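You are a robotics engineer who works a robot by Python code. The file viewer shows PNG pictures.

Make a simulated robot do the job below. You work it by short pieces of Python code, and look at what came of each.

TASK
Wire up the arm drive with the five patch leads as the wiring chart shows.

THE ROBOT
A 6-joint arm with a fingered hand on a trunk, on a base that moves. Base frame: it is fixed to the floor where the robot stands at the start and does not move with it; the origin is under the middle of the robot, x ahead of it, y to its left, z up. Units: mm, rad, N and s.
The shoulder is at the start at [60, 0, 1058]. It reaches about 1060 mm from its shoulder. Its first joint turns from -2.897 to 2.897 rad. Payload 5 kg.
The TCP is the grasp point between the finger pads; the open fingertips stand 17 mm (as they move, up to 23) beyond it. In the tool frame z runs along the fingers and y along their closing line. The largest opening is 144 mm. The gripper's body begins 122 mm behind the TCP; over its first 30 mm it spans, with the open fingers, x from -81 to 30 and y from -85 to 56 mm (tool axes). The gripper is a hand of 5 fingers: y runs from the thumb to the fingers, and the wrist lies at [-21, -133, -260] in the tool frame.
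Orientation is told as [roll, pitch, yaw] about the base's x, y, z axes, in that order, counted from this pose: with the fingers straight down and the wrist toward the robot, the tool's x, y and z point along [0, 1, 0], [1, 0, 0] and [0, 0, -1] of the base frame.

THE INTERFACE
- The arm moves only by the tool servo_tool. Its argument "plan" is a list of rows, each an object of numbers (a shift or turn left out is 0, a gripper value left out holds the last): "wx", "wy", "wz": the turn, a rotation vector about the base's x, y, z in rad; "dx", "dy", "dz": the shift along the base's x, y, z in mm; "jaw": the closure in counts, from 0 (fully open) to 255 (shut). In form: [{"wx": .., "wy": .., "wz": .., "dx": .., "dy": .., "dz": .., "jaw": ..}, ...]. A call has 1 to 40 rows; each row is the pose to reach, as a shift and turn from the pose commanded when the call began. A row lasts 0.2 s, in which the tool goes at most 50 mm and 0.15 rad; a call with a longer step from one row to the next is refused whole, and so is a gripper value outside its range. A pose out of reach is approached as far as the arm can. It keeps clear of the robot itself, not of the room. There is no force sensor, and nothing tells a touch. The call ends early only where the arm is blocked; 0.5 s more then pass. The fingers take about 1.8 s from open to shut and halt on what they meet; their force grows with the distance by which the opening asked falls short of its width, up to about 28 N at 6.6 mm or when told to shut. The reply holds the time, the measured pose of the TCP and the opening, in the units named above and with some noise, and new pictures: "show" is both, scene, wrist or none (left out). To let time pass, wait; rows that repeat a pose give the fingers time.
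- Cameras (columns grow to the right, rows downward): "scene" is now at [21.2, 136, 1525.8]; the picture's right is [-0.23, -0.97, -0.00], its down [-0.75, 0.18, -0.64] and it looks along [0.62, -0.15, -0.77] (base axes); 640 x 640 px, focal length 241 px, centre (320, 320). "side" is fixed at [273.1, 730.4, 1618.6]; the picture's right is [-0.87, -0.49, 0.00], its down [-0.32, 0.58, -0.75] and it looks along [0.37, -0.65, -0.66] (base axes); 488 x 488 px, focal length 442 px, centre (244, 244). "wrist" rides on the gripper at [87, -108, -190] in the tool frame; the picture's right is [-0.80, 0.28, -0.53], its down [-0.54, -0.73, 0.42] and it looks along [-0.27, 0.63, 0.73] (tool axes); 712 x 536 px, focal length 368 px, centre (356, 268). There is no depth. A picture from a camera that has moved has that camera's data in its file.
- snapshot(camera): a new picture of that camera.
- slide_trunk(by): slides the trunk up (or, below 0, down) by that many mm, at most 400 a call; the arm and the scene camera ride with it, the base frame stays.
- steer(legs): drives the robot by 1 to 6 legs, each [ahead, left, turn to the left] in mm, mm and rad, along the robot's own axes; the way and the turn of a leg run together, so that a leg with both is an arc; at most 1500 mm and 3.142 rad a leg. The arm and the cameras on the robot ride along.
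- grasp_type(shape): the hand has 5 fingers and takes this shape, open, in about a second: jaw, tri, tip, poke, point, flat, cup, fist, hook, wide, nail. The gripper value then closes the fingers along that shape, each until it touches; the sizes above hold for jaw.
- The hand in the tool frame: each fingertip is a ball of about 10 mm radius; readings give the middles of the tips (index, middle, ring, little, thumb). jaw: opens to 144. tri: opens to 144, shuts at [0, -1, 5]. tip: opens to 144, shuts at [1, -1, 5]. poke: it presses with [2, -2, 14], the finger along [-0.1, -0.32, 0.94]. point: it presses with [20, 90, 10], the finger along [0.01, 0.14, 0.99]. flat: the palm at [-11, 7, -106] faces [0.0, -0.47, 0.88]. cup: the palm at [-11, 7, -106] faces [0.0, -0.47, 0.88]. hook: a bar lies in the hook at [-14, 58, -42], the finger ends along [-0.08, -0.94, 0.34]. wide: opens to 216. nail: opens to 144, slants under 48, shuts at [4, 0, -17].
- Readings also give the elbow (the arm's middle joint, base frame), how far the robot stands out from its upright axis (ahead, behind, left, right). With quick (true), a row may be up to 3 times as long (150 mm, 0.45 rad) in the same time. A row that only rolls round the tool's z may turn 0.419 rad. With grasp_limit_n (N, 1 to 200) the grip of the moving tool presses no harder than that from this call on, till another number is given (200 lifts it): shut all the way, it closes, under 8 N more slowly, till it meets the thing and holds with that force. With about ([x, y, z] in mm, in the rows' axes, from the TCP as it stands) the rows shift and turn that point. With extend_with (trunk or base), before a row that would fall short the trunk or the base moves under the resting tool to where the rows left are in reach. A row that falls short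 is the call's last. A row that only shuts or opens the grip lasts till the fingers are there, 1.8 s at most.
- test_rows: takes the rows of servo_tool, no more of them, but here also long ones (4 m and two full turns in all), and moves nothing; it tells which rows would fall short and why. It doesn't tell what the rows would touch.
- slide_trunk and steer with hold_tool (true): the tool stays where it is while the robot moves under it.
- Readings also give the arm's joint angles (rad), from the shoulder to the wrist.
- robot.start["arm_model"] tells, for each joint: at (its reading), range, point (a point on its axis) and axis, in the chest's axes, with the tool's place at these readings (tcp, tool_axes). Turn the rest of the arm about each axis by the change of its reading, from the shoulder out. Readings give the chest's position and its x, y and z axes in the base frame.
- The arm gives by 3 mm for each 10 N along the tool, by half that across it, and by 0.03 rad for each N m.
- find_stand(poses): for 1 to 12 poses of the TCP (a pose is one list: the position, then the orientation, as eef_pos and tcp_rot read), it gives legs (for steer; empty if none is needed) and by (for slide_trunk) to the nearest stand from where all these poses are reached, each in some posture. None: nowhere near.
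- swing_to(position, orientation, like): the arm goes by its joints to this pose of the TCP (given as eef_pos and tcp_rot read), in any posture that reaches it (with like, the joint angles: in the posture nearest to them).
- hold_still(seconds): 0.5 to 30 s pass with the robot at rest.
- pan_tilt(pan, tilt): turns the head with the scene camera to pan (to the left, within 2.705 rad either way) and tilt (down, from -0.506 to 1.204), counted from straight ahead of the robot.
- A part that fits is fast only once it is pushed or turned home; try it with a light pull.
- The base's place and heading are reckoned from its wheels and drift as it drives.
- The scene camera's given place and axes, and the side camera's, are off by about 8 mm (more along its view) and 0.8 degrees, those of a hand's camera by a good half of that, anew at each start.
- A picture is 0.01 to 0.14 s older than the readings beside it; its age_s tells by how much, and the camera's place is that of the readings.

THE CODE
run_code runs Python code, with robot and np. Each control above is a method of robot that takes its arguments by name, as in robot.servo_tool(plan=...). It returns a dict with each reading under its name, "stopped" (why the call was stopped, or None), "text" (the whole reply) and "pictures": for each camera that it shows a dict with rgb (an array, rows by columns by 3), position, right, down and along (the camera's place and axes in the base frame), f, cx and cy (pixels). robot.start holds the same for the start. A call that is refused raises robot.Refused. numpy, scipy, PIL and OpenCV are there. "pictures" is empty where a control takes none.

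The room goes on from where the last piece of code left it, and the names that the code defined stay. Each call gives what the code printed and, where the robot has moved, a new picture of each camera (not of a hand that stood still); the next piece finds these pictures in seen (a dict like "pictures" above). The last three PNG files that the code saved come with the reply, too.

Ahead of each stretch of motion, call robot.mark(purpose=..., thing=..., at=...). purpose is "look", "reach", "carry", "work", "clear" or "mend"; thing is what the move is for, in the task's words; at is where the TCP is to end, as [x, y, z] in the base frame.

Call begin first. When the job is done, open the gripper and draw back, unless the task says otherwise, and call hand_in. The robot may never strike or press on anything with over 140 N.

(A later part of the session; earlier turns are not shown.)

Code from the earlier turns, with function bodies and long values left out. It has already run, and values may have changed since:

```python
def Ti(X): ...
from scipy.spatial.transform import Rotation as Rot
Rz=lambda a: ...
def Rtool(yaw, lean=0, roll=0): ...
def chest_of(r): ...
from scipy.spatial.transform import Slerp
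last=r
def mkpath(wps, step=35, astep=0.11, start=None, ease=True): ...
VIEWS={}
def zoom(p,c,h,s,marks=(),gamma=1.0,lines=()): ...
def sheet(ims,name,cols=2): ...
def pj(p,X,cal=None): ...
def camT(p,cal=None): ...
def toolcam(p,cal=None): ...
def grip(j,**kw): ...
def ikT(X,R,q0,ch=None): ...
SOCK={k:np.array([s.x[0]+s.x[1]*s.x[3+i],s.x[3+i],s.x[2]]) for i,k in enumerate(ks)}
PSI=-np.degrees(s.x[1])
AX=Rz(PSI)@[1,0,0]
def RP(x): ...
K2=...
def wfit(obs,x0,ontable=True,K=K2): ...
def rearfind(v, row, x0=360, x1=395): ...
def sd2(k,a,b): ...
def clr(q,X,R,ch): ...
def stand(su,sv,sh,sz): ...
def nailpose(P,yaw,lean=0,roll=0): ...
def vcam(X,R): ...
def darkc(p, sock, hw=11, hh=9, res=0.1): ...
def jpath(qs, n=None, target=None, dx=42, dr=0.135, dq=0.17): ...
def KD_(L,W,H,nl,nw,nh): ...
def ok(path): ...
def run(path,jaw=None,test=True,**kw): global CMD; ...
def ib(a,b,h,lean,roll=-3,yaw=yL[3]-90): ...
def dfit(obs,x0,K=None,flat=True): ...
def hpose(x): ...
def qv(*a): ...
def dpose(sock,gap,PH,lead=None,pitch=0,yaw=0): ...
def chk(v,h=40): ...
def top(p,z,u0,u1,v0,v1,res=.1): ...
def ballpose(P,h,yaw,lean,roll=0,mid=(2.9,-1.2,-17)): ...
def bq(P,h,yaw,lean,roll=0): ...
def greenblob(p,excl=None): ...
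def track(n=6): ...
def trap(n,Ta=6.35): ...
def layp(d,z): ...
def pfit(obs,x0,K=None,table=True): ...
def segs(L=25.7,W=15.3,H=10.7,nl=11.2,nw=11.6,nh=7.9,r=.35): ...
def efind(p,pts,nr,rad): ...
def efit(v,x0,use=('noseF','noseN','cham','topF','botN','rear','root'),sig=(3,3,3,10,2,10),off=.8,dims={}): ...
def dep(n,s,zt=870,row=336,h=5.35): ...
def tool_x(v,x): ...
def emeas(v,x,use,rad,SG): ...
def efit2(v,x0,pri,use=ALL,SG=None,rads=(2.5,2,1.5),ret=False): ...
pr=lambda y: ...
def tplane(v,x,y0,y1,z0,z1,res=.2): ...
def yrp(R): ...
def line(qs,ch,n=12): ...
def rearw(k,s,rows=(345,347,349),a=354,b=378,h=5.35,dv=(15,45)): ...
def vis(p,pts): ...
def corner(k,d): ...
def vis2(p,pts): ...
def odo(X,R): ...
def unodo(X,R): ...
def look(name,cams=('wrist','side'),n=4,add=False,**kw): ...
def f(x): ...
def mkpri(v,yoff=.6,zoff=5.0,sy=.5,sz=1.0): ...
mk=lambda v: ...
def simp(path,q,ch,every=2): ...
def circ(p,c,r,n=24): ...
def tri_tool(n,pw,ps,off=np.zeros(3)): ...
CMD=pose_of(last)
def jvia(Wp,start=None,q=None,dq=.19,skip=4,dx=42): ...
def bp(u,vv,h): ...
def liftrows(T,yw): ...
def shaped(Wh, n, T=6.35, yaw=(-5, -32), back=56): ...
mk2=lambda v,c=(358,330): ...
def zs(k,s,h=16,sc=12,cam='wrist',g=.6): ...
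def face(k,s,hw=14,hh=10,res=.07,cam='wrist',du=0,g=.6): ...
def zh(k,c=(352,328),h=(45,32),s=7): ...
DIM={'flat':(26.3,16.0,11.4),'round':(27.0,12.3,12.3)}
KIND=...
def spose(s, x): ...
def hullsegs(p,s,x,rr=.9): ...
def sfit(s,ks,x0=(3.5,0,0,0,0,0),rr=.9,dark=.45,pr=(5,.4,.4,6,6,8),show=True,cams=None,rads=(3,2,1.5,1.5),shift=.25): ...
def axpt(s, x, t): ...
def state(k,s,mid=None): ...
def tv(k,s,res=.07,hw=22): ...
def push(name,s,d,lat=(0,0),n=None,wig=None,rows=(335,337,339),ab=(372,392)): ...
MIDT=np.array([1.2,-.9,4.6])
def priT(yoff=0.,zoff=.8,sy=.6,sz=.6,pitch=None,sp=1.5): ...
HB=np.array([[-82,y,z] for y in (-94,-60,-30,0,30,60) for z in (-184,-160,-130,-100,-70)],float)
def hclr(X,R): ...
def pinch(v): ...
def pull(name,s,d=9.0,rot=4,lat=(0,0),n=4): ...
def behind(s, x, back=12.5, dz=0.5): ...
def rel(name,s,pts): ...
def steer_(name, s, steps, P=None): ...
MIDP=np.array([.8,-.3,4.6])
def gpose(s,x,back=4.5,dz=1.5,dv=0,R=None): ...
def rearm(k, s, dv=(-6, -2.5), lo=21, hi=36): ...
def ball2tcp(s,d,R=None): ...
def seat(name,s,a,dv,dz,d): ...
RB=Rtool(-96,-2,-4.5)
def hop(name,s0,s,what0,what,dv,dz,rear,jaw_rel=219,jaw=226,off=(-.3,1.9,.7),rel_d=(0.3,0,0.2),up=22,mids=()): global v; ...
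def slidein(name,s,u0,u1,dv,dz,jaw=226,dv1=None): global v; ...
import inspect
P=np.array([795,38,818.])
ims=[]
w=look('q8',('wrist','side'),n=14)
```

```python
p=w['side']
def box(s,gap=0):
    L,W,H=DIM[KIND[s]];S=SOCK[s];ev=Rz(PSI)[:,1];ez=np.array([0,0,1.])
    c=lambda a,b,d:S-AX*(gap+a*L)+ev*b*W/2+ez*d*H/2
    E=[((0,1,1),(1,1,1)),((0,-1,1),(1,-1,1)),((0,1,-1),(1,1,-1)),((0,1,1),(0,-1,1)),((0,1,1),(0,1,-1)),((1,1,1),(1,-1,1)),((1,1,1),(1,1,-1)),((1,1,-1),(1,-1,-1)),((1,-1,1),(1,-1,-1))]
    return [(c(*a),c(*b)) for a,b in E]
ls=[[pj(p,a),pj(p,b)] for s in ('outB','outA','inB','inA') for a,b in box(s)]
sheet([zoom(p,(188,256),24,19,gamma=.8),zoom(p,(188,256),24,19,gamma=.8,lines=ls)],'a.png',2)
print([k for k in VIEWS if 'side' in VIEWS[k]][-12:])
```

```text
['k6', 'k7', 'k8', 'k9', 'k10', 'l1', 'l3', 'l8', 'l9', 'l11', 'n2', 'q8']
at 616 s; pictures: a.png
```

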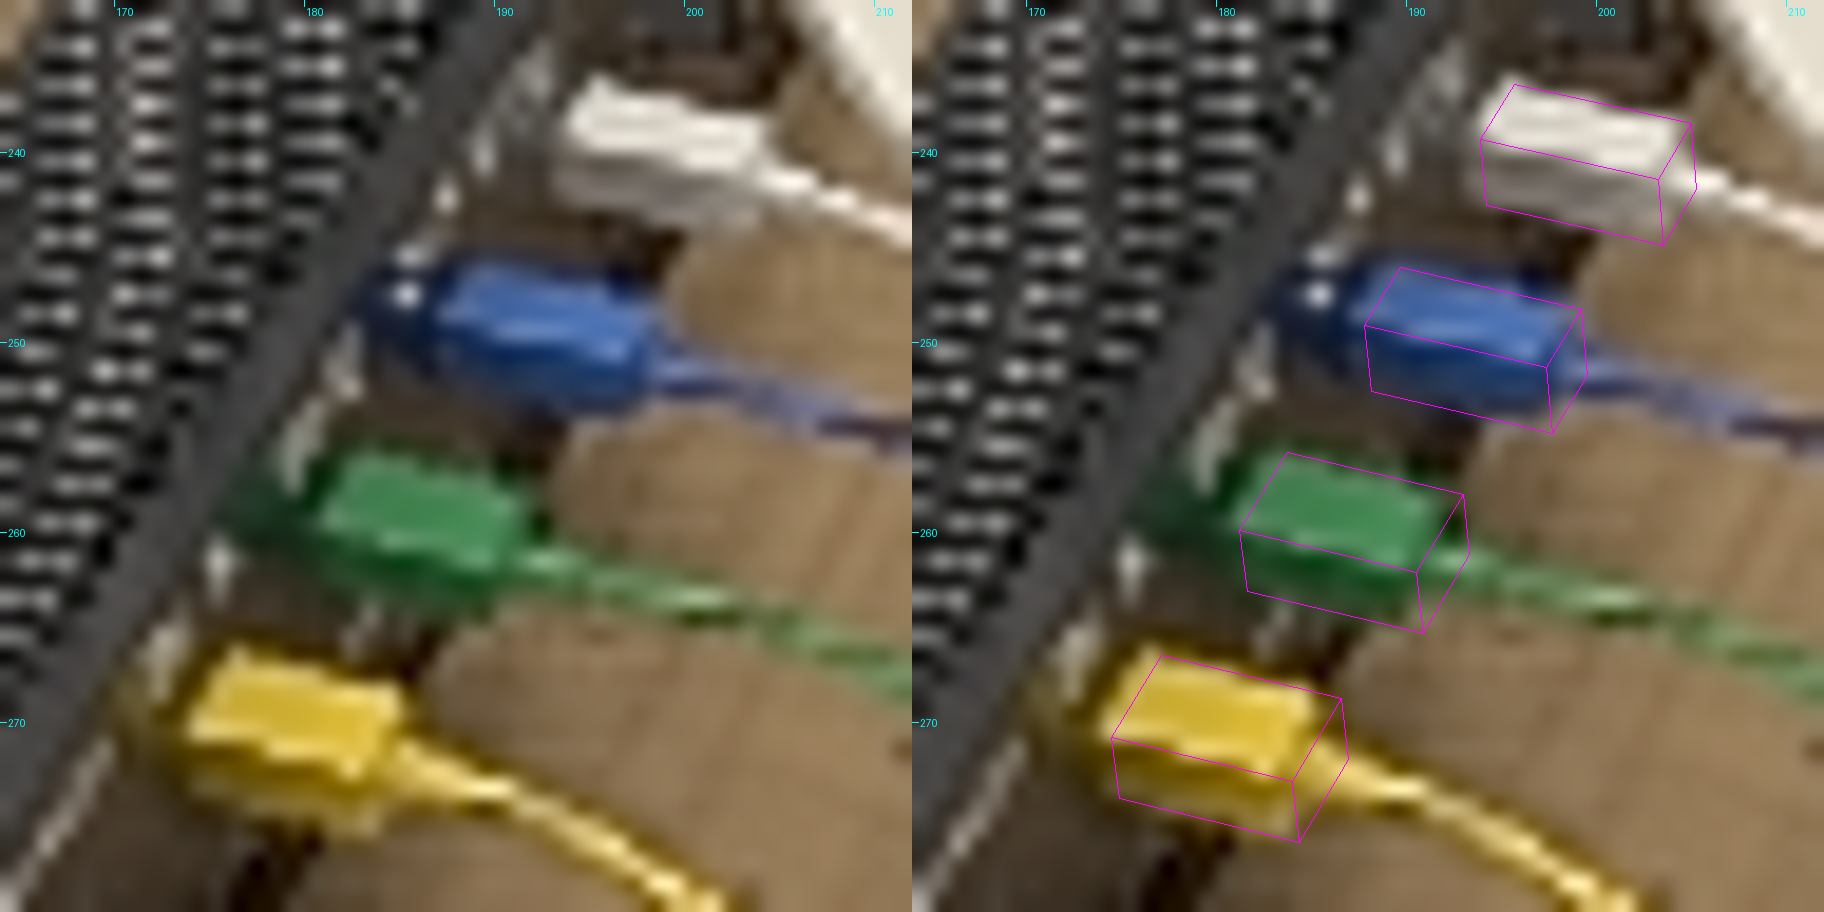

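```python
A,B,C=[VIEWS[k]['wrist'] for k in ('n2','n8','n4')];sd=w['side'];o=np.array([.5,.2])
obs=[(A,'TRF',(320.3,399.8),.6),(A,'TRN',(324.3,419.5),.8),(B,'TRF',(305.5,468),.6),(B,'TRN',(308.7,492),.6),(C,'TRF',(332.5,404),.7),(C,'TRN',(336.5,423.5),.8),
 (sd,'TFN',np.array((170.4,290.5))+o,.5),(sd,'TRF',np.array((181,285.8))+o,.5),(sd,'BRN',np.array((182.3,291.5))+o,.7),(sd,'BFN',np.array((171.5,294.8))+o,.7),(sd,'tip',np.array((165.8,294.7))+o,.8)]
xr=wfit(obs,[792,38,818,30,-20,0],ontable=False)
Rr=RP(xr);print({k:(xr[:3]+Rr@np.array(K2[k])).round(1) for k in K2})
def plines(p,x):
    R=RP(x);c=lambda a,b,d:pj(p,x[:3]+R@np.array([a*13.2,b*6,d*6]))
    L=[[c(-1,b,d),c(1,b,d)] for b in(-1,1) for d in(-1,1)]+[[c(a,-1,-1),c(a,1,-1),c(a,1,1),c(a,-1,1),c(a,-1,-1)] for a in(-1,1)]
    return L+[[pj(p,x[:3]+R@[13.2,0,0]),pj(p,x[:3]+R@[23,0,0])],[pj(p,x[:3]+R@[-13.2,0,0]),pj(p,x[:3]+R@[-30,0,0])]]
sheet([zoom(A,pj(A,xr[:3]),40,7.5,gamma=.7,lines=plines(A,xr)),zoom(B,pj(B,xr[:3]),40,7.5,gamma=.7,lines=plines(B,xr)),zoom(sd,pj(sd,xr[:3]),15,20,gamma=.7,lines=plines(sd,xr))],'a.png',3)
```

```text
[790.8   38.18 819.94  25.64 -11.31   4.06] [ 0.7  1.2  0.4  0.2 -1.3  0.5 -0.1 -0.2  0.2 -0.8  0.3 -1.5 -0.5  1.7
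 -0.3 -0.4 -0.1  1.1  0.1 -0.2  2.3 -3.3] low 810.8341463935516
{'tip': array([809.6,  47.2, 815.8]), 'base': array([802.8,  43.9, 817.3]), 'TFF': array([806.1,  38.6, 822.6]), 'TFN': array([801.2,  49.2, 823.4]), 'BFN': array([798.8,  48.9, 812.1]), 'TRF': array([782.8,  27.4, 827.8]), 'TRN': array([777.9,  38. , 828.6]), 'BRN': array([775.5,  37.7, 817.3]), 'BFF': array([803.7,  38.4, 811.3]), 'rear': array([778.8,  32.4, 822.6])}
at 616 s; pictures: a.png
```

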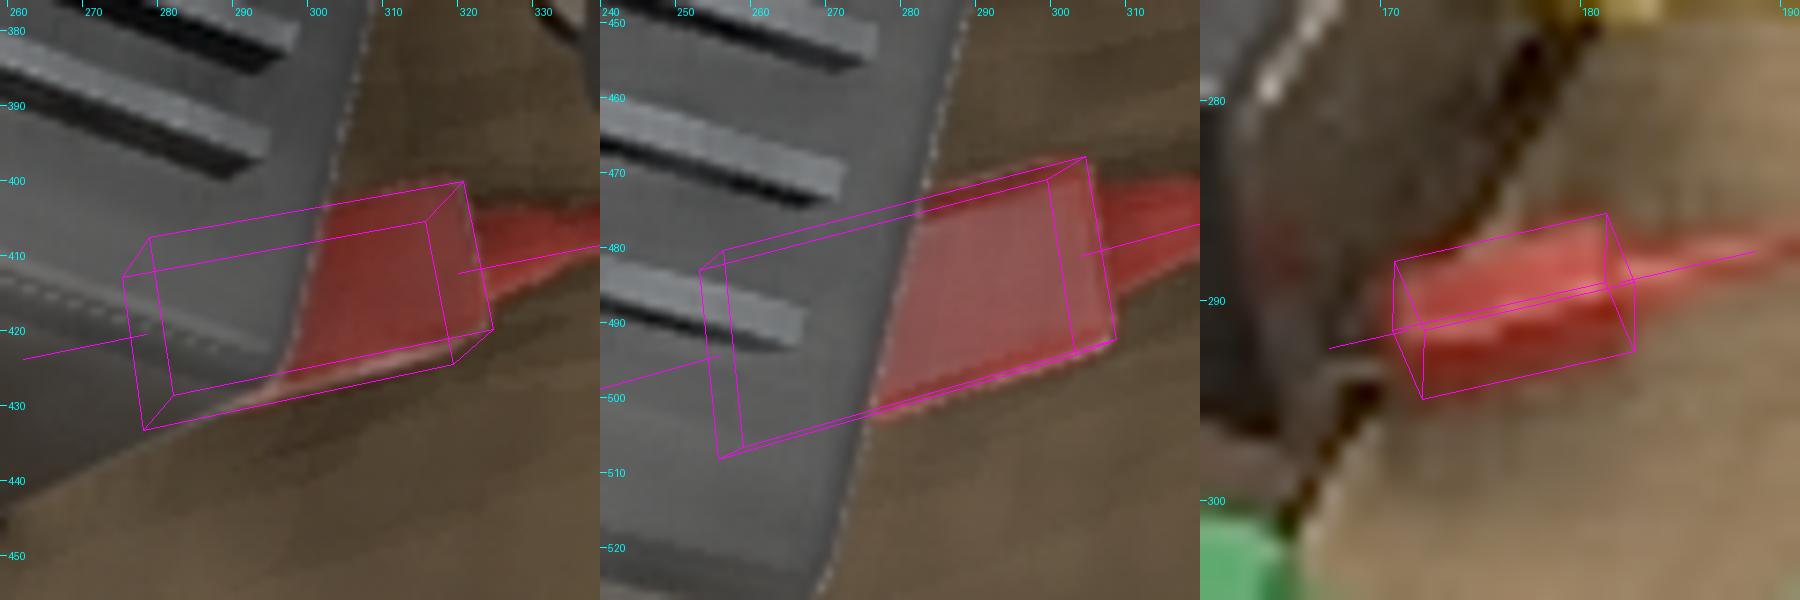

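```python
k='q1';vv=VIEWS[k];pt=toolcam(vv['wrist']);ft=np.array(vv['r']['fingertips'])
print(pj(pt,ft[0]),pj(pt,ft[4]),HB.round(0).tolist())
ls=[]
for tipx,mcp in ((ft[0],(13,38,-88)),(ft[0],(13,55,-88))): ls.append([pj(pt,tipx+(np.array(mcp)-tipx)*t) for t in np.linspace(0,1,5)])
zoom(vv['wrist'],(420,300),(130,140),4,gamma=.55,lines=ls,marks=[pj(pt,ft[0]),pj(pt,ft[4])]).save('a.png')
ks=[k for k in VIEWS if 'side' in VIEWS[k] and 'r' in VIEWS[k] and 'tp' in VIEWS[k] and abs(VIEWS[k]['r']['fingertips'][1][2]+83)<8]
for k in ks: print(k,VIEWS[k]['tp'][0].round(0),np.round(yrp(VIEWS[k]['tp'][1])),VIEWS[k]['r']['fingertips'][0])
```

```text
[359.35 322.71] [342.31 378.61] [[-82.0, -94.0, -184.0], [-82.0, -94.0, -160.0], [-82.0, -94.0, -130.0], [-82.0, -94.0, -100.0], [-82.0, -94.0, -70.0], [-82.0, -60.0, -184.0], [-82.0, -60.0, -160.0], [-82.0, -60.0, -130.0], [-82.0, -60.0, -100.0], [-82.0, -60.0, -70.0], [-82.0, -30.0, -184.0], [-82.0, -30.0, -160.0], [-82.0, -30.0, -130.0], [-82.0, -30.0, -100.0], [-82.0, -30.0, -70.0], [-82.0, 0.0, -184.0], [-82.0, 0.0, -160.0], [-82.0, 0.0, -130.0], [-82.0, 0.0, -100.0], [-82.0, 0.0, -70.0], [-82.0, 30.0, -184.0], [-82.0, 30.0, -160.0], [-82.0, 30.0, -130.0], [-82.0, 30.0, -100.0], [-82.0, 30.0, -70.0], [-82.0, 60.0, -184.0], [-82.0, 60.0, -160.0], [-82.0, 60.0, -130.0], [-82.0, 60.0, -100.0], [-82.0, 60.0, -70.0]]
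b7 [966. -17. 816.] [  4.   0. -20.] [2.2, 18.0, 4.1]
b8 [966. -18. 815.] [  4.   0. -20.] [2.3, 15.8, 3.7]
b9 [965. -18. 842.] [  4.   0. -20.] [2.3, 15.8, 3.7]
L1 [905. -39. 928.] [-32.   0.  88.] [1.2, 16.2, 4.3]
L2 [ 836. -340.  937.] [-26.   0.  90.] [1.2, 16.2, 4.3]
D1 [ 836. -340.  937.] [-26.   0.  90.] [1.2, 16.2, 4.3]
w3 [ 972. -299.  819.] [-6. -2. 17.] [1.8, 12.1, 5.8]
w4 [ 972. -299.  819.] [-6. -2. 17.] [2.0, 11.2, 5.4]
w6 [ 776. -124.  856.] [ -7.  -2. -95.] [1.9, 11.3, 5.9]
w7 [ 765. -124.  854.] [ -7.  -2. -95.] [1.9, 11.3, 5.9]
w8 [ 780. -124.  855.] [ -9.  -2. -91.] [1.9, 11.3, 5.9]
w9 [ 786. -124.  855.] [ -9.  -2. -91.] [1.8, 11.1, 5.9]
w10 [ 790. -125.  856.] [-10.  -2. -91.] [1.9, 12.7, 6.0]
w11 [ 789. -125.  855.] [ -9.  -2. -91.] [1.9, 12.7, 6.0]
w12 [ 789. -124.  855.] [ -9.  -2. -91.] [1.9, 12.7, 6.0]
w13 [ 788. -124.  855.] [ -9.  -2. -91.] [1.3, 11.1, 6.0]
w14 [ 788. -124.  855.] [ -9.  -2. -91.] [3.1, 11.2, 5.9]
w17 [ 790. -125.  846.] [ -5.  -2. -89.] [0.8, 13.7, 5.0]
x2 [ 999. -255.  818.] [ -3.   2. -77.] [2.9, 13.2, 4.7]
x3 [ 774. -220.  853.] [ -3.   2. -97.] [4.0, 13.5, 5.7]
x4 [ 782. -224.  854.] [ -4.   2. -86.] [4.0, 13.5, 5.7]
z4 [ 862.  -46. 1110.] [  0.   0. -72.] [3.1, 13.3, 5.2]
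z5 [ 770. -125.  847.] [ -5.  -1. -87.] [1.9, 13.6, 4.8]
z11 [ 789. -125.  847.] [ -4.   4. -85.] [1.4, 13.3, 5.1]
a7 [ 765. -224.  848.] [ -3.   3. -96.] [3.0, 13.5, 6.0]
a16 [ 788. -221.  848.] [ -4.   3. -92.] [1.8, 13.9, 6.4]
c6 [ 966. -345.  827.] [ -2.  -0. -96.] [5.0, 12.0, -16.3]
c7 [ 979. -305. 1222.] [  0.   0. -82.] [5.0, 12.0, -16.3]
c8 [ 817. -287. 1000.] [ -2.   2. -90.] [5.0, 12.0, -16.3]
c9 [ 779. -350.  904.] [ -3.   6. -90.] [5.0, 12.0, -16.3]
c14 [ 791. -342.  830.] [ -2.   8. -88.] [5.5, 12.2, -16.8]
d5 [775. -83. 849.] [ -7.   2. -88.] [0.7, 12.7, 6.2]
f11 [506. 289. 825.] [-3. -2. 81.] [3.3, 13.9, -15.9]
f13 [761.  -4. 870.] [ -7.  -0. -85.] [5.1, 14.3, -16.5]
f14 [766.  -4. 833.] [ -7.  -0. -85.] [5.1, 14.3, -16.5]
g6 [1004. -509.  798.] [-10.  -0. -47.] [4.4, 14.3, -15.2]
g10 [ 979. -502. 1320.] [ -6.  -0. -60.] [5.0, 15.0, -17.4]
g11 [1000.   95. 1243.] [ -6.  -0. -60.] [4.3, 14.0, -16.0]
g12 [ 998.   94. 1212.] [ -6.  -0. -60.] [4.3, 14.0, -16.0]
g13 [ 839.  -30. 1115.] [ -6.  -0. -60.] [4.3, 14.0, -16.0]
g14 [760. 110. 870.] [ -6.  -4. -96.] [4.3, 14.0, -16.0]
g15 [771. 105. 828.] [ -5.  -5. -94.] [4.3, 14.0, -16.0]
h4 [768. -43. 885.] [ -6.  -1. -96.] [2.0, 14.6, 5.7]
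h5 [775. -44. 847.] [ -7.  -6. -86.] [2.0, 14.6, 5.7]
j6 [760. 162. 861.] [ -2.  -2. -83.] [8.5, 15.2, -15.9]
j7 [765. 164. 831.] [ -5.  -5. -97.] [10.7, 13.7, -15.1]
j9 [771. 164. 830.] [ -4.  -5. -96.] [7.2, 14.7, -15.7]
k5 [ 576. -326. 1200.] [ 6. -1. -5.] [5.1, 12.8, -16.4]
k6 [ 983.  249. 1245.] [  6.  -1. -32.] [5.1, 12.8, -16.4]
k7 [ 851.  118. 1114.] [  6.  -2. -60.] [5.1, 12.8, -16.4]
k8 [ 851.  118. 1114.] [  6.  -2. -60.] [5.1, 12.8, -16.4]
k9 [788. 177. 966.] [  6.  -2. -83.] [5.1, 12.8, -16.4]
k10 [767. 245. 829.] [  5.   1. -93.] [5.1, 12.8, -16.4]
l3 [786. 162. 828.] [  5.  -2. -97.] [4.1, 15.8, -16.6]
l11 [771.  39. 875.] [  5.  -6. -91.] [1.4, 13.7, 4.7]
q8 [ 790. -342.  847.] [  1.  -5. -98.] [1.5, 13.1, 5.9]
at 616 s; pictures: a.png
```

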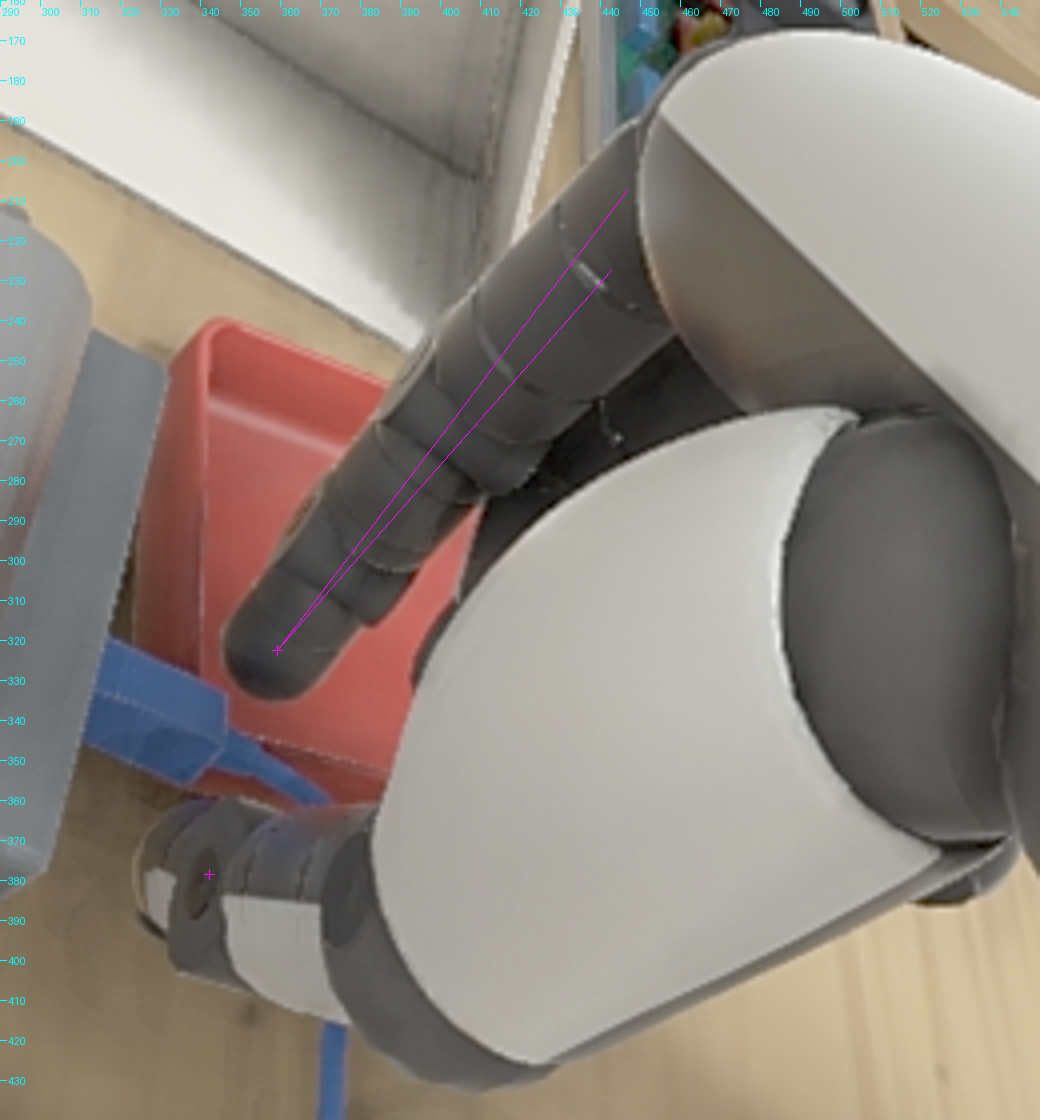

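```python
ims=[]
for k in ('b9','w4','b7'):
    vv=VIEWS[k];X,R=vv['tp'];p=vv['side'];ft=np.array(vv['r']['fingertips'])
    ls=[[pj(p,X+R@[4,y,-80]),pj(p,X+R@[4,y,20])] for y in (-60,-40,-20,0,20,40,60)]+[[pj(p,X+R@[4,-60,z]),pj(p,X+R@[4,60,z])] for z in (20,0,-20,-40,-60,-80)]
    ims.append(zoom(p,pj(p,X+R@[0,0,-30]),32,9.5,gamma=.6,lines=ls,marks=[pj(p,X+R@ft[0]),pj(p,X+R@ft[4])]))
    ims.append(zoom(p,pj(p,X+R@[0,0,-30]),32,9.5,gamma=.6))
sheet(ims[::2]+ims[1::2],'a.png',3)
```

```text
at 616 s; pictures: a.png
```

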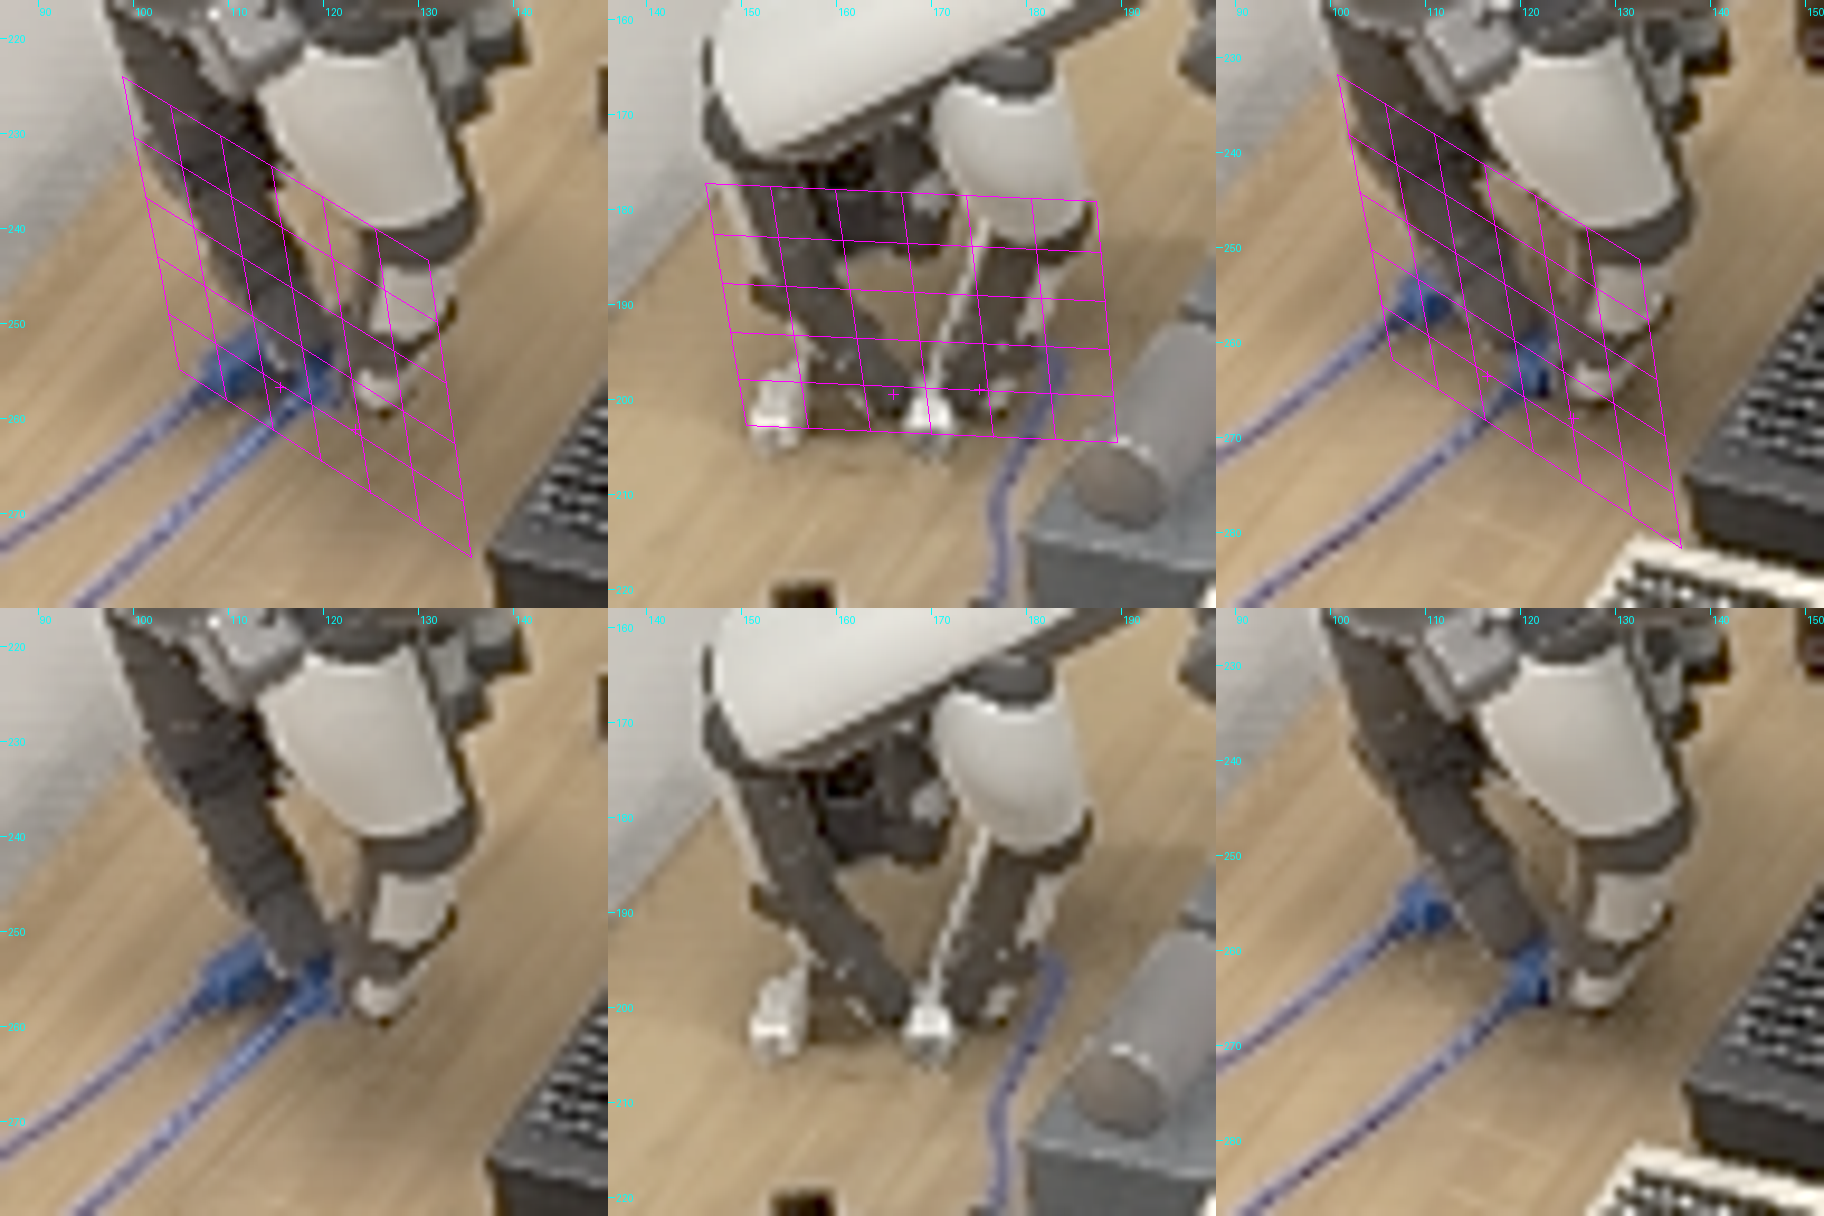

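```python
ch=chest_of(last);q0=np.array(last['joint angles']);print(MIDP,MIDT)
Pg=xr[:3]+Rr@[-7,0,0]
def chk(P,R,q=q0,tag=''):
    X=P-R@MIDP;q_,e=ikT(X,R,q,ch);c=clr(q_,X,R,ch);print(tag,'e',np.round(e,2),'q',q_.round(2),c['chart1'],'hand',hclr(X,R));return q_
qq=np.array([-0.5,0.6,0,2.1,-1.0,1.25,2.36])
for yaw in (-64,-72):
    for lean in (0,-5):
        for roll in (-15,-20,-25): chk(Pg,Rtool(yaw,lean,roll),qq,f'G {yaw} {lean} {roll}')
for lean in (4,8,12):
    for roll in (-8,-14,-20): chk(SOCK['power']+[-36,0,0],Rtool(-90,lean,roll),qq,f'I {lean} {roll}')
print(robot.start['arm_model'])
```

```text
[ 0.8 -0.3  4.6] [ 1.2 -0.9  4.6]
G -64 0 -15 e 0.0 q [-0.69  0.69  0.    2.15 -1.46  1.18  2.48] (288, 80, 87, 195) hand 44
G -64 0 -20 e 0.0 q [-0.73  0.75  0.    2.12 -1.5   1.28  2.49] (282, 96, 96, 203) hand 49
G -64 0 -25 e 0.0 q [-0.77  0.81  0.    2.08 -1.53  1.39  2.49] (274, 110, 105, 212) hand 50
G -64 -5 -15 e 0.0 q [-0.68  0.71  0.    2.1  -1.4   1.22  2.33] (284, 83, 101, 210) hand 53
G -64 -5 -20 e 0.0 q [-0.72  0.77  0.    2.07 -1.45  1.32  2.34] (278, 98, 109, 217) hand 56
G -64 -5 -25 e 0.0 q [-0.76  0.82  0.    2.04 -1.5   1.42  2.35] (271, 111, 116, 225) hand 58
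G -72 0 -15 e 0.0 q [-0.67  0.73  0.    2.07 -1.35  1.25  2.43] (282, 86, 106, 211) hand 57
G -72 0 -20 e 0.0 q [-0.71  0.78  0.    2.03 -1.39  1.36  2.43] (275, 101, 116, 221) hand 60
G -72 0 -25 e 0.0 q [-0.75  0.84  0.    1.98 -1.43  1.46  2.42] (266, 114, 125, 230) hand 61
G -72 -5 -15 e 0.0 q [-0.66  0.75  0.    2.01 -1.3   1.3   2.28] (277, 90, 119, 227) hand 66
G -72 -5 -20 e 0.0 q [-0.7   0.8   0.    1.98 -1.36  1.4   2.29] (270, 103, 127, 235) hand 69
G -72 -5 -25 e 0.0 q [-0.73  0.86  0.    1.94 -1.41  1.5   2.29] (262, 114, 135, 243) hand 70
I 4 -8 e 0.0 q [-0.61  0.65  0.    2.04 -1.11  1.27  2.45] (290, 86, 101, 199) hand 40
I 4 -14 e 0.0 q [-0.65  0.72  0.    1.98 -1.16  1.4   2.44] (282, 101, 116, 213) hand 38
I 4 -20 e 0.0 q [-0.69  0.79  0.    1.91 -1.22  1.54  2.41] (271, 114, 128, 228) hand 38
I 8 -8 e 0.0 q [-0.63  0.64  0.    2.08 -1.15  1.23  2.57] (293, 82, 92, 186) hand 32
I 8 -14 e 0.0 q [-0.67  0.71  0.    2.02 -1.19  1.37  2.55] (285, 99, 108, 201) hand 31
I 8 -20 e 0.0 q [-0.71  0.78  0.    1.94 -1.24  1.51  2.52] (274, 114, 122, 217) hand 30
I 12 -8 e 0.0 q [-0.66  0.63  0.    2.12 -1.19  1.2   2.69] (295, 81, 84, 173) hand 26
I 12 -14 e 0.0 q [-0.69  0.7   0.    2.05 -1.22  1.35  2.66] (287, 99, 101, 189) hand 24
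I 12 -20 e 0.0 q [-0.72  0.78  0.    1.97 -1.26  1.49  2.62] (276, 115, 116, 206) hand 24
{'at': [1.18089, -0.09826, 0.0, 1.82317, 0.2227, 1.43885, -1.76016], 'range': [[-2.86234, 2.86234], [-1.46608, 2.05949], [0.0, 0.0], [0.03491, 2.56563], [-2.86234, 2.86234], [-2.86234, 2.86234], [-3.00197, 3.00197]], 'point': [[59.9, 0.4, -171.4], [59.9, 0.5, 0.2], [55.9, 10.2, 105.9], [61.5, -3.3, 356.1], [113.1, -128.9, 374.7], [217.8, -383.9, 332.0], [260.0, -383.9, 276.1]], 'axis': [[0.0001, -0.0005, -1.0], [0.925, 0.3801, -0.0001], [0.0, 0.0, 0.0], [0.925, 0.3801, -0.0001], [0.3756, -0.9141, -0.1531], [0.9802, -0.1633, 0.1123], [0.6017, -0.0006, -0.7987]], 'slides': [False, False, False, False, False, False, False], 'tcp': [351.1, -362.7, 71.8], 'tool_axes': [[0.0003, 1.0, -0.0005], [1.0, -0.0003, -0.0001], [-0.0001, -0.0005, -1.0]]}
at 616 s; pictures: none, as the robot has not moved
```

```python
RG=Rtool(-64,-3,-20);off=np.array([-.5,1.7,.3])
Pg=xr[:3]+Rr@[-7.5,0,0]
T_=lambda P,R:(np.array(P,float)-R@MIDP-off,R)
X,R=CMD;X=X+[.2,1.0,0];Rm=Slerp([0,1],Rot.from_matrix([R,RB]))([.3]).as_matrix()[0]
W1=[(X+[-8,0,4],Rm),T_(SOCK['m2']+[-37,2,20],RB),T_(SOCK['m2']+[-38,14,36],RB)]
W2=[T_((776,-280,888),RB),T_((777,-110,892),Rtool(-96,0,-5)),T_((778,-15,890),Rtool(-86,-1,-14)),T_(Pg-RG[:,2]*46,RG)]
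pa=mkpath(W1,step=12,start=(X,R),ease=False);pb=mkpath(W2,step=36,start=pa[1][-1])
def clear(path,q=None):
    ch=chest_of(last);q=np.array(last['joint angles']) if q is None else q;m=[]
    for Xp,Rp in path: q,e=ikT(Xp,Rp,q,ch);c=clr(q,Xp,Rp,ch);m.append((c['chart1'][1],c['chart1'][2],hclr(Xp,Rp),min(c['chart2'])))
    print('clear',np.min(m,0),len(path));return np.array(m)
m=clear(pa[1]+pb[1]);print(m.T)
assert m[:,0].min()>=62 and m[:,2].min()>18
robot.mark(purpose='clear',thing='blue lead plug in SHOULDER MOTOR',at=list(map(float,Ti(pa[1][-1][0]))))
run((CMD,[(X,R)]*3+pa[1]),jaw=221,test=False)
robot.mark(purpose='mend',thing='red lead plug that fell out of POWER',at=list(map(float,Ti(Pg))))
run((CMD,pb[1]),jaw=223)
v=look('r1',('wrist','side'),n=6)
print(pinch(v).round(1),v['r']['fingertips'])
sheet([zoom(v['wrist'],pj(v['wrist'],xr[:3]),50,9,gamma=.7,lines=plines(v['wrist'],xr)),zoom(v['wrist'],pj(v['wrist'],xr[:3]),50,9,gamma=.7)],'a.png',2)
```

```text
clear [ 71  74  25 193] 19
[[ 79  83  87  90  92  95  95  94  93  92  90  82  71  78  86  96 103 109
  113]
 [ 98  96  95  93  93  93  92  91  90  88  87  82  74  80  82  85  88  90
   91]
 [ 59  53  47  42  37  34  29  28  27  26  25  26  28  31  33  30  30  31
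   31]
 [193 194 198 208 228 249 274 302 335 372 411 455 503 539 561 578 589 597
  602]]
t 618.4 stop None X [ 775.7 -331.7  884.3] rpy [ -1.7  -4.5 -96.1] w 20.9 tips [1.2, 20.3, 6.3] [0.5, -21.0, 2.8] q [0.276, 0.483, 0.0, 2.147, -1.398, 0.935, 2.108] chestz 1177.5
   err [ 0.6 -0.5  2. ] [-0.01 -0.34 -0.27]
test: every row is in reach
t 622.5 stop None X [778.5  48.1 870. ] rpy [ -3.3 -19.8 -63.1] w 18.7 tips [0.5, 18.8, 6.0] [0.5, -21.0, 2.8] q [-0.749, 0.644, 0.0, 2.112, -1.426, 1.363, 2.293] chestz 1177.3
   err [-0.2 -1.2  1.3] [ 0.13  0.2  -0.22]
reg d [-0.6   1.23 -0.45] [-0.03 -0.07 -0.05] sd [0.08 0.15 0.18] ncc 0.92 n 20102 TCP [778.18  50.67 869.28]
[778.6  50.4 864.7] [[0.5, 18.8, 6.0], [-11.4, -4.7, -67.7], [-35.2, -10.5, -77.8], [-52.2, -11.6, -87.5], [0.5, -21.0, 2.8]]
at 623 s; pictures: scene, wrist, side, a.png
```

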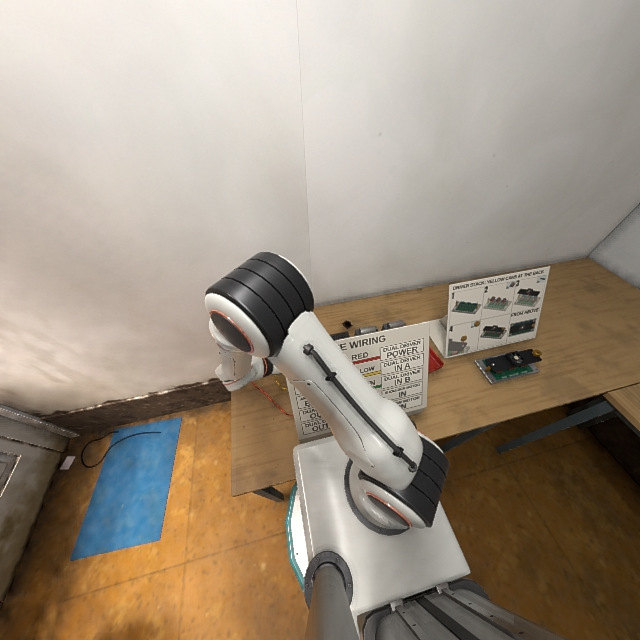

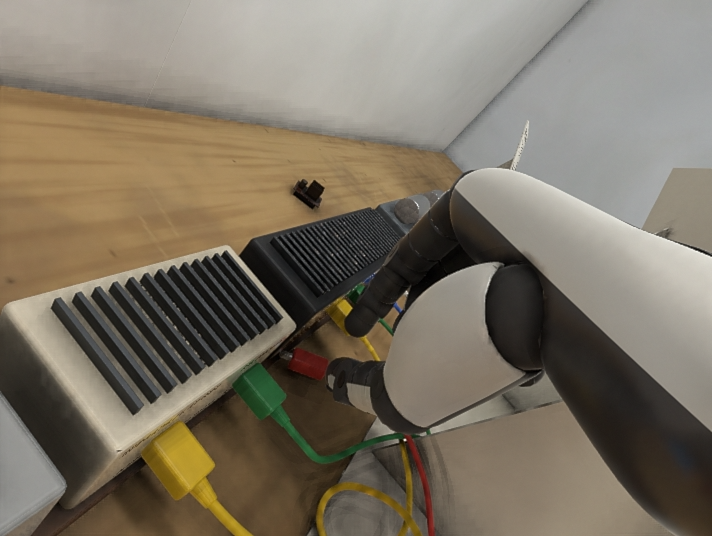

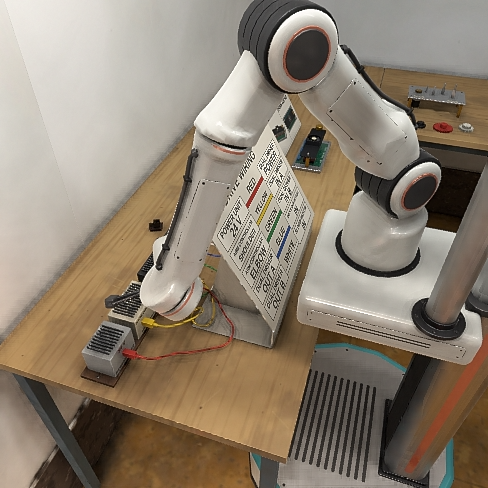

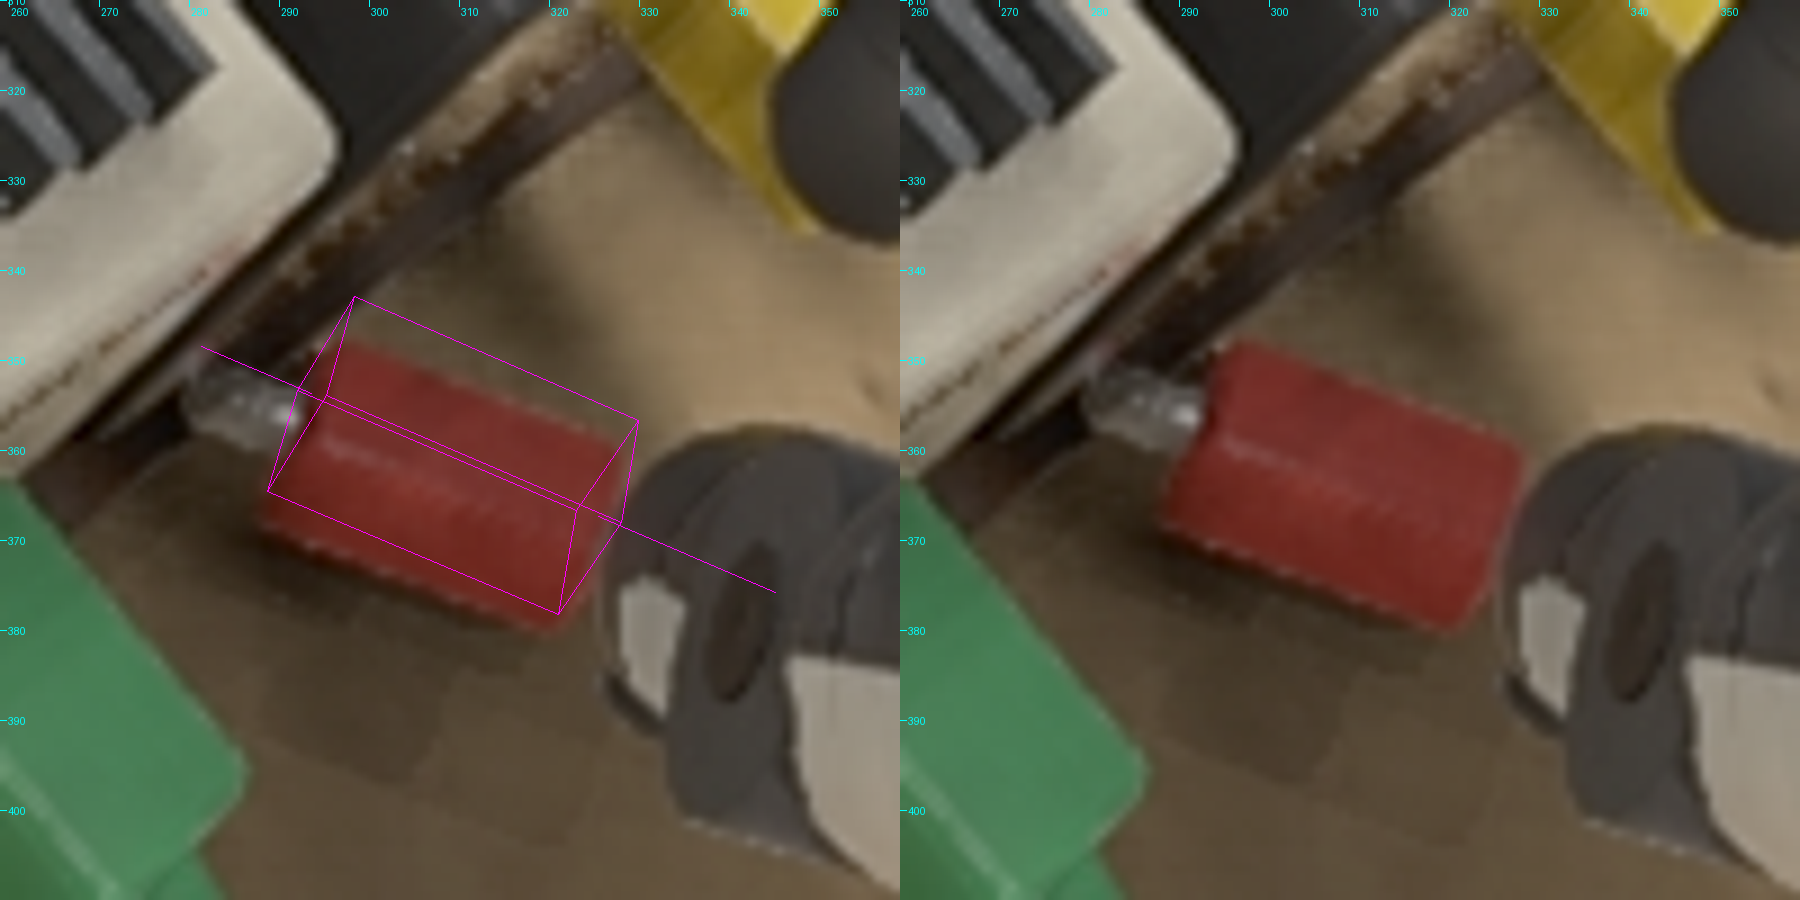

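```python
D_=v['wrist']
obs2=obs[:6]+[(a,b,c,d*2) for a,b,c,d in obs[6:]]+[(D_,'TFF',(296.7,347.2),.5),(D_,'TFN',(294,358.5),.7),(D_,'BFN',(287.2,368),.5),(D_,'TRF',(328.6,359.6),.5),(D_,'BRN',(320.5,380.8),.5),(D_,'tip',(281,353.7),.7)]
xr=wfit(obs2,xr,ontable=False);Rr=RP(xr);print({k:(xr[:3]+Rr@np.array(K2[k])).round(1) for k in K2})
sheet([zoom(A,pj(A,xr[:3]),40,7.5,gamma=.7,lines=plines(A,xr)),zoom(B,pj(B,xr[:3]),40,7.5,gamma=.7,lines=plines(B,xr)),zoom(D_,pj(D_,xr[:3]),40,7.5,gamma=.7,lines=plines(D_,xr))],'a.png',3)
print(camT(D_)[0])
```

```text
[789.42  37.43 816.56  26.65 -13.04   2.34] [-0.2  2.4 -0.2  0.9 -1.9  0.3 -0.6 -0.9 -0.7  0.2 -0.5 -0.8  0.6  2.
  0.4  0.5  0.5  1.   0.8  0.6  1.7 -0.9  0.4 -0.3 -0.2 -0.3  1.9  0.4
  0.4 -0.   0.4 -0.5  2.1 -0.1] low 807.2608155048997
{'tip': array([808. ,  46.7, 811.8]), 'base': array([801.3,  43.4, 813.5]), 'TFF': array([804.7,  38.4, 819. ]), 'TFN': array([799.6,  48.8, 819.5]), 'BFN': array([797.1,  48. , 808.2]), 'TRF': array([781.7,  26.8, 825. ]), 'TRN': array([776.6,  37.2, 825.4]), 'BRN': array([774.1,  36.5, 814.1]), 'BFF': array([802.2,  37.6, 807.7]), 'rear': array([777.6,  31.5, 819.6])}
[ 791.44  249.74 1012.26]
at 623 s; pictures: a.png
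```

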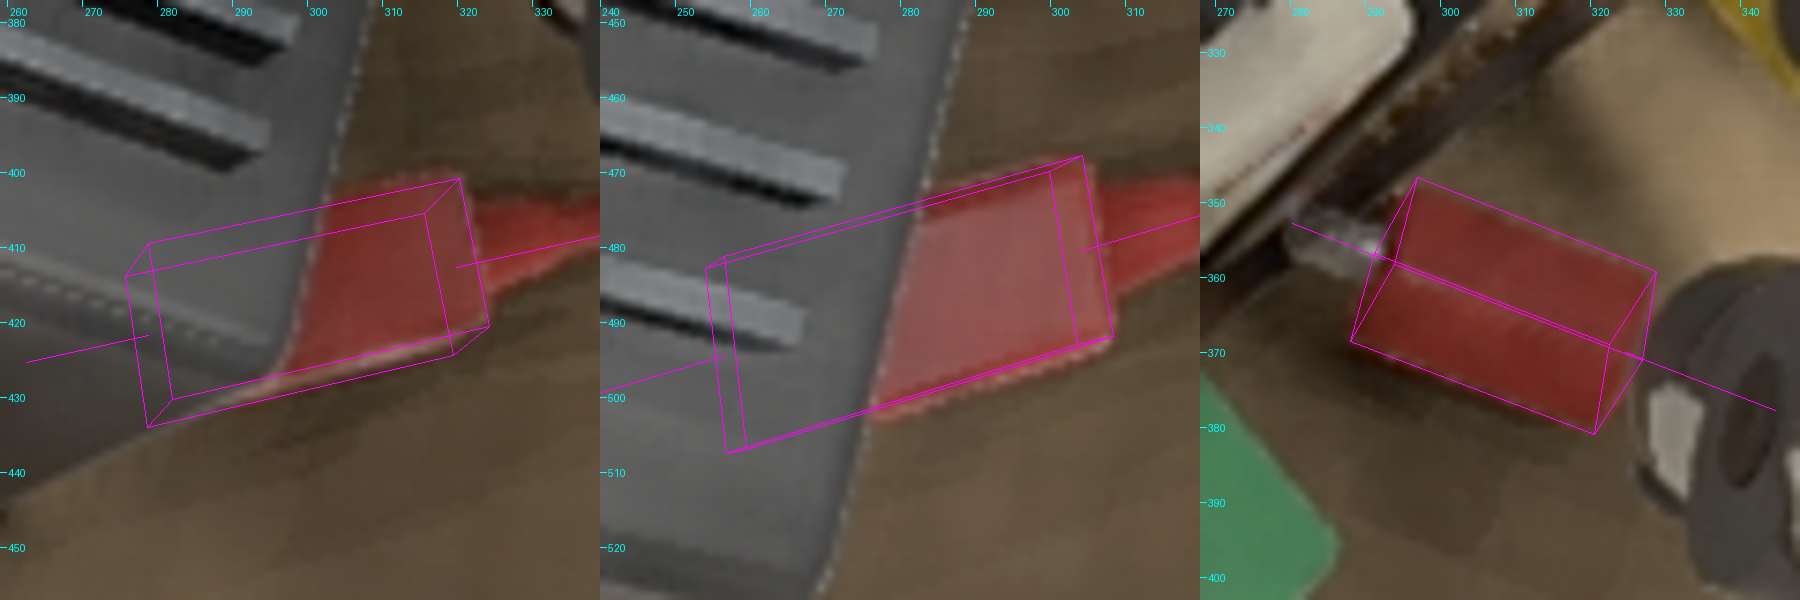

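```python
RG=Rtool(-67.5,-2.5,-24);Pg=xr[:3]+Rr@[-8.2,0,0]
print('plug axis in tool',np.degrees(np.arcsin(RG.T@Rr[:,0]))[1:].round(1),Pg.round(1))
off=v['tp'][0]-CMD[0];print(off)
mid=np.array([0.6,-1.0,4.5])
Pf=Pg-RG[:,2]*1.2-RG[:,1]*0.7
T_=lambda P,R:(np.array(P,float)-R@mid-off,R)
W=[T_(Pf-RG[:,2]*24,RG),T_(Pf-RG[:,2]*8,RG),T_(Pf,RG)]
pa=mkpath(W,step=9,start=CMD);clear(pa[1])
run(pa,jaw=223)
v=look('r2',('wrist',),n=6);print(pinch(v).round(1),Pf.round(1),'give',(v['tp'][0]-CMD[0]).round(1),v['r']['fingertips'])
sheet([zoom(v['wrist'],(340,335),60,7.5,gamma=.7,lines=plines(v['wrist'],xr)),zoom(v['wrist'],(340,335),60,7.5,gamma=.7)],'a.png',2)
```

```text
plug axis in tool [-8.  8.] [782.3  33.9 818.4]
[-0.55  1.33  0.54]
clear [109  95  35 593] 7
test: every row is in reach
t 624.4 stop None X [781.7  35.3 824.7] rpy [ -3.  -23.9 -66.3] w 18.8 tips [0.5, 18.8, 6.0] [0.1, -18.9, 3.5] q [-0.745, 0.817, 0.0, 2.028, -1.461, 1.41, 2.389] chestz 1177.4
   err [-0.   1.   1.5] [-0.03  0.28 -0.08]
reg d [-0.2   0.7  -0.58] [-0.05 -0.06 -0.01] sd [0.11 0.23 0.15] ncc 0.95 n 13495 TCP [781.04  36.63 824.49]
[781.8  34.9 820.1] [781.9  34.9 819.2] give [-0.7  2.4  1.3] [[0.5, 18.8, 6.0], [-11.4, -4.7, -67.7], [-35.2, -10.5, -77.8], [-52.2, -11.6, -87.5], [0.1, -18.9, 3.5]]
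at 624 s; pictures: scene, wrist, side, a.png
```

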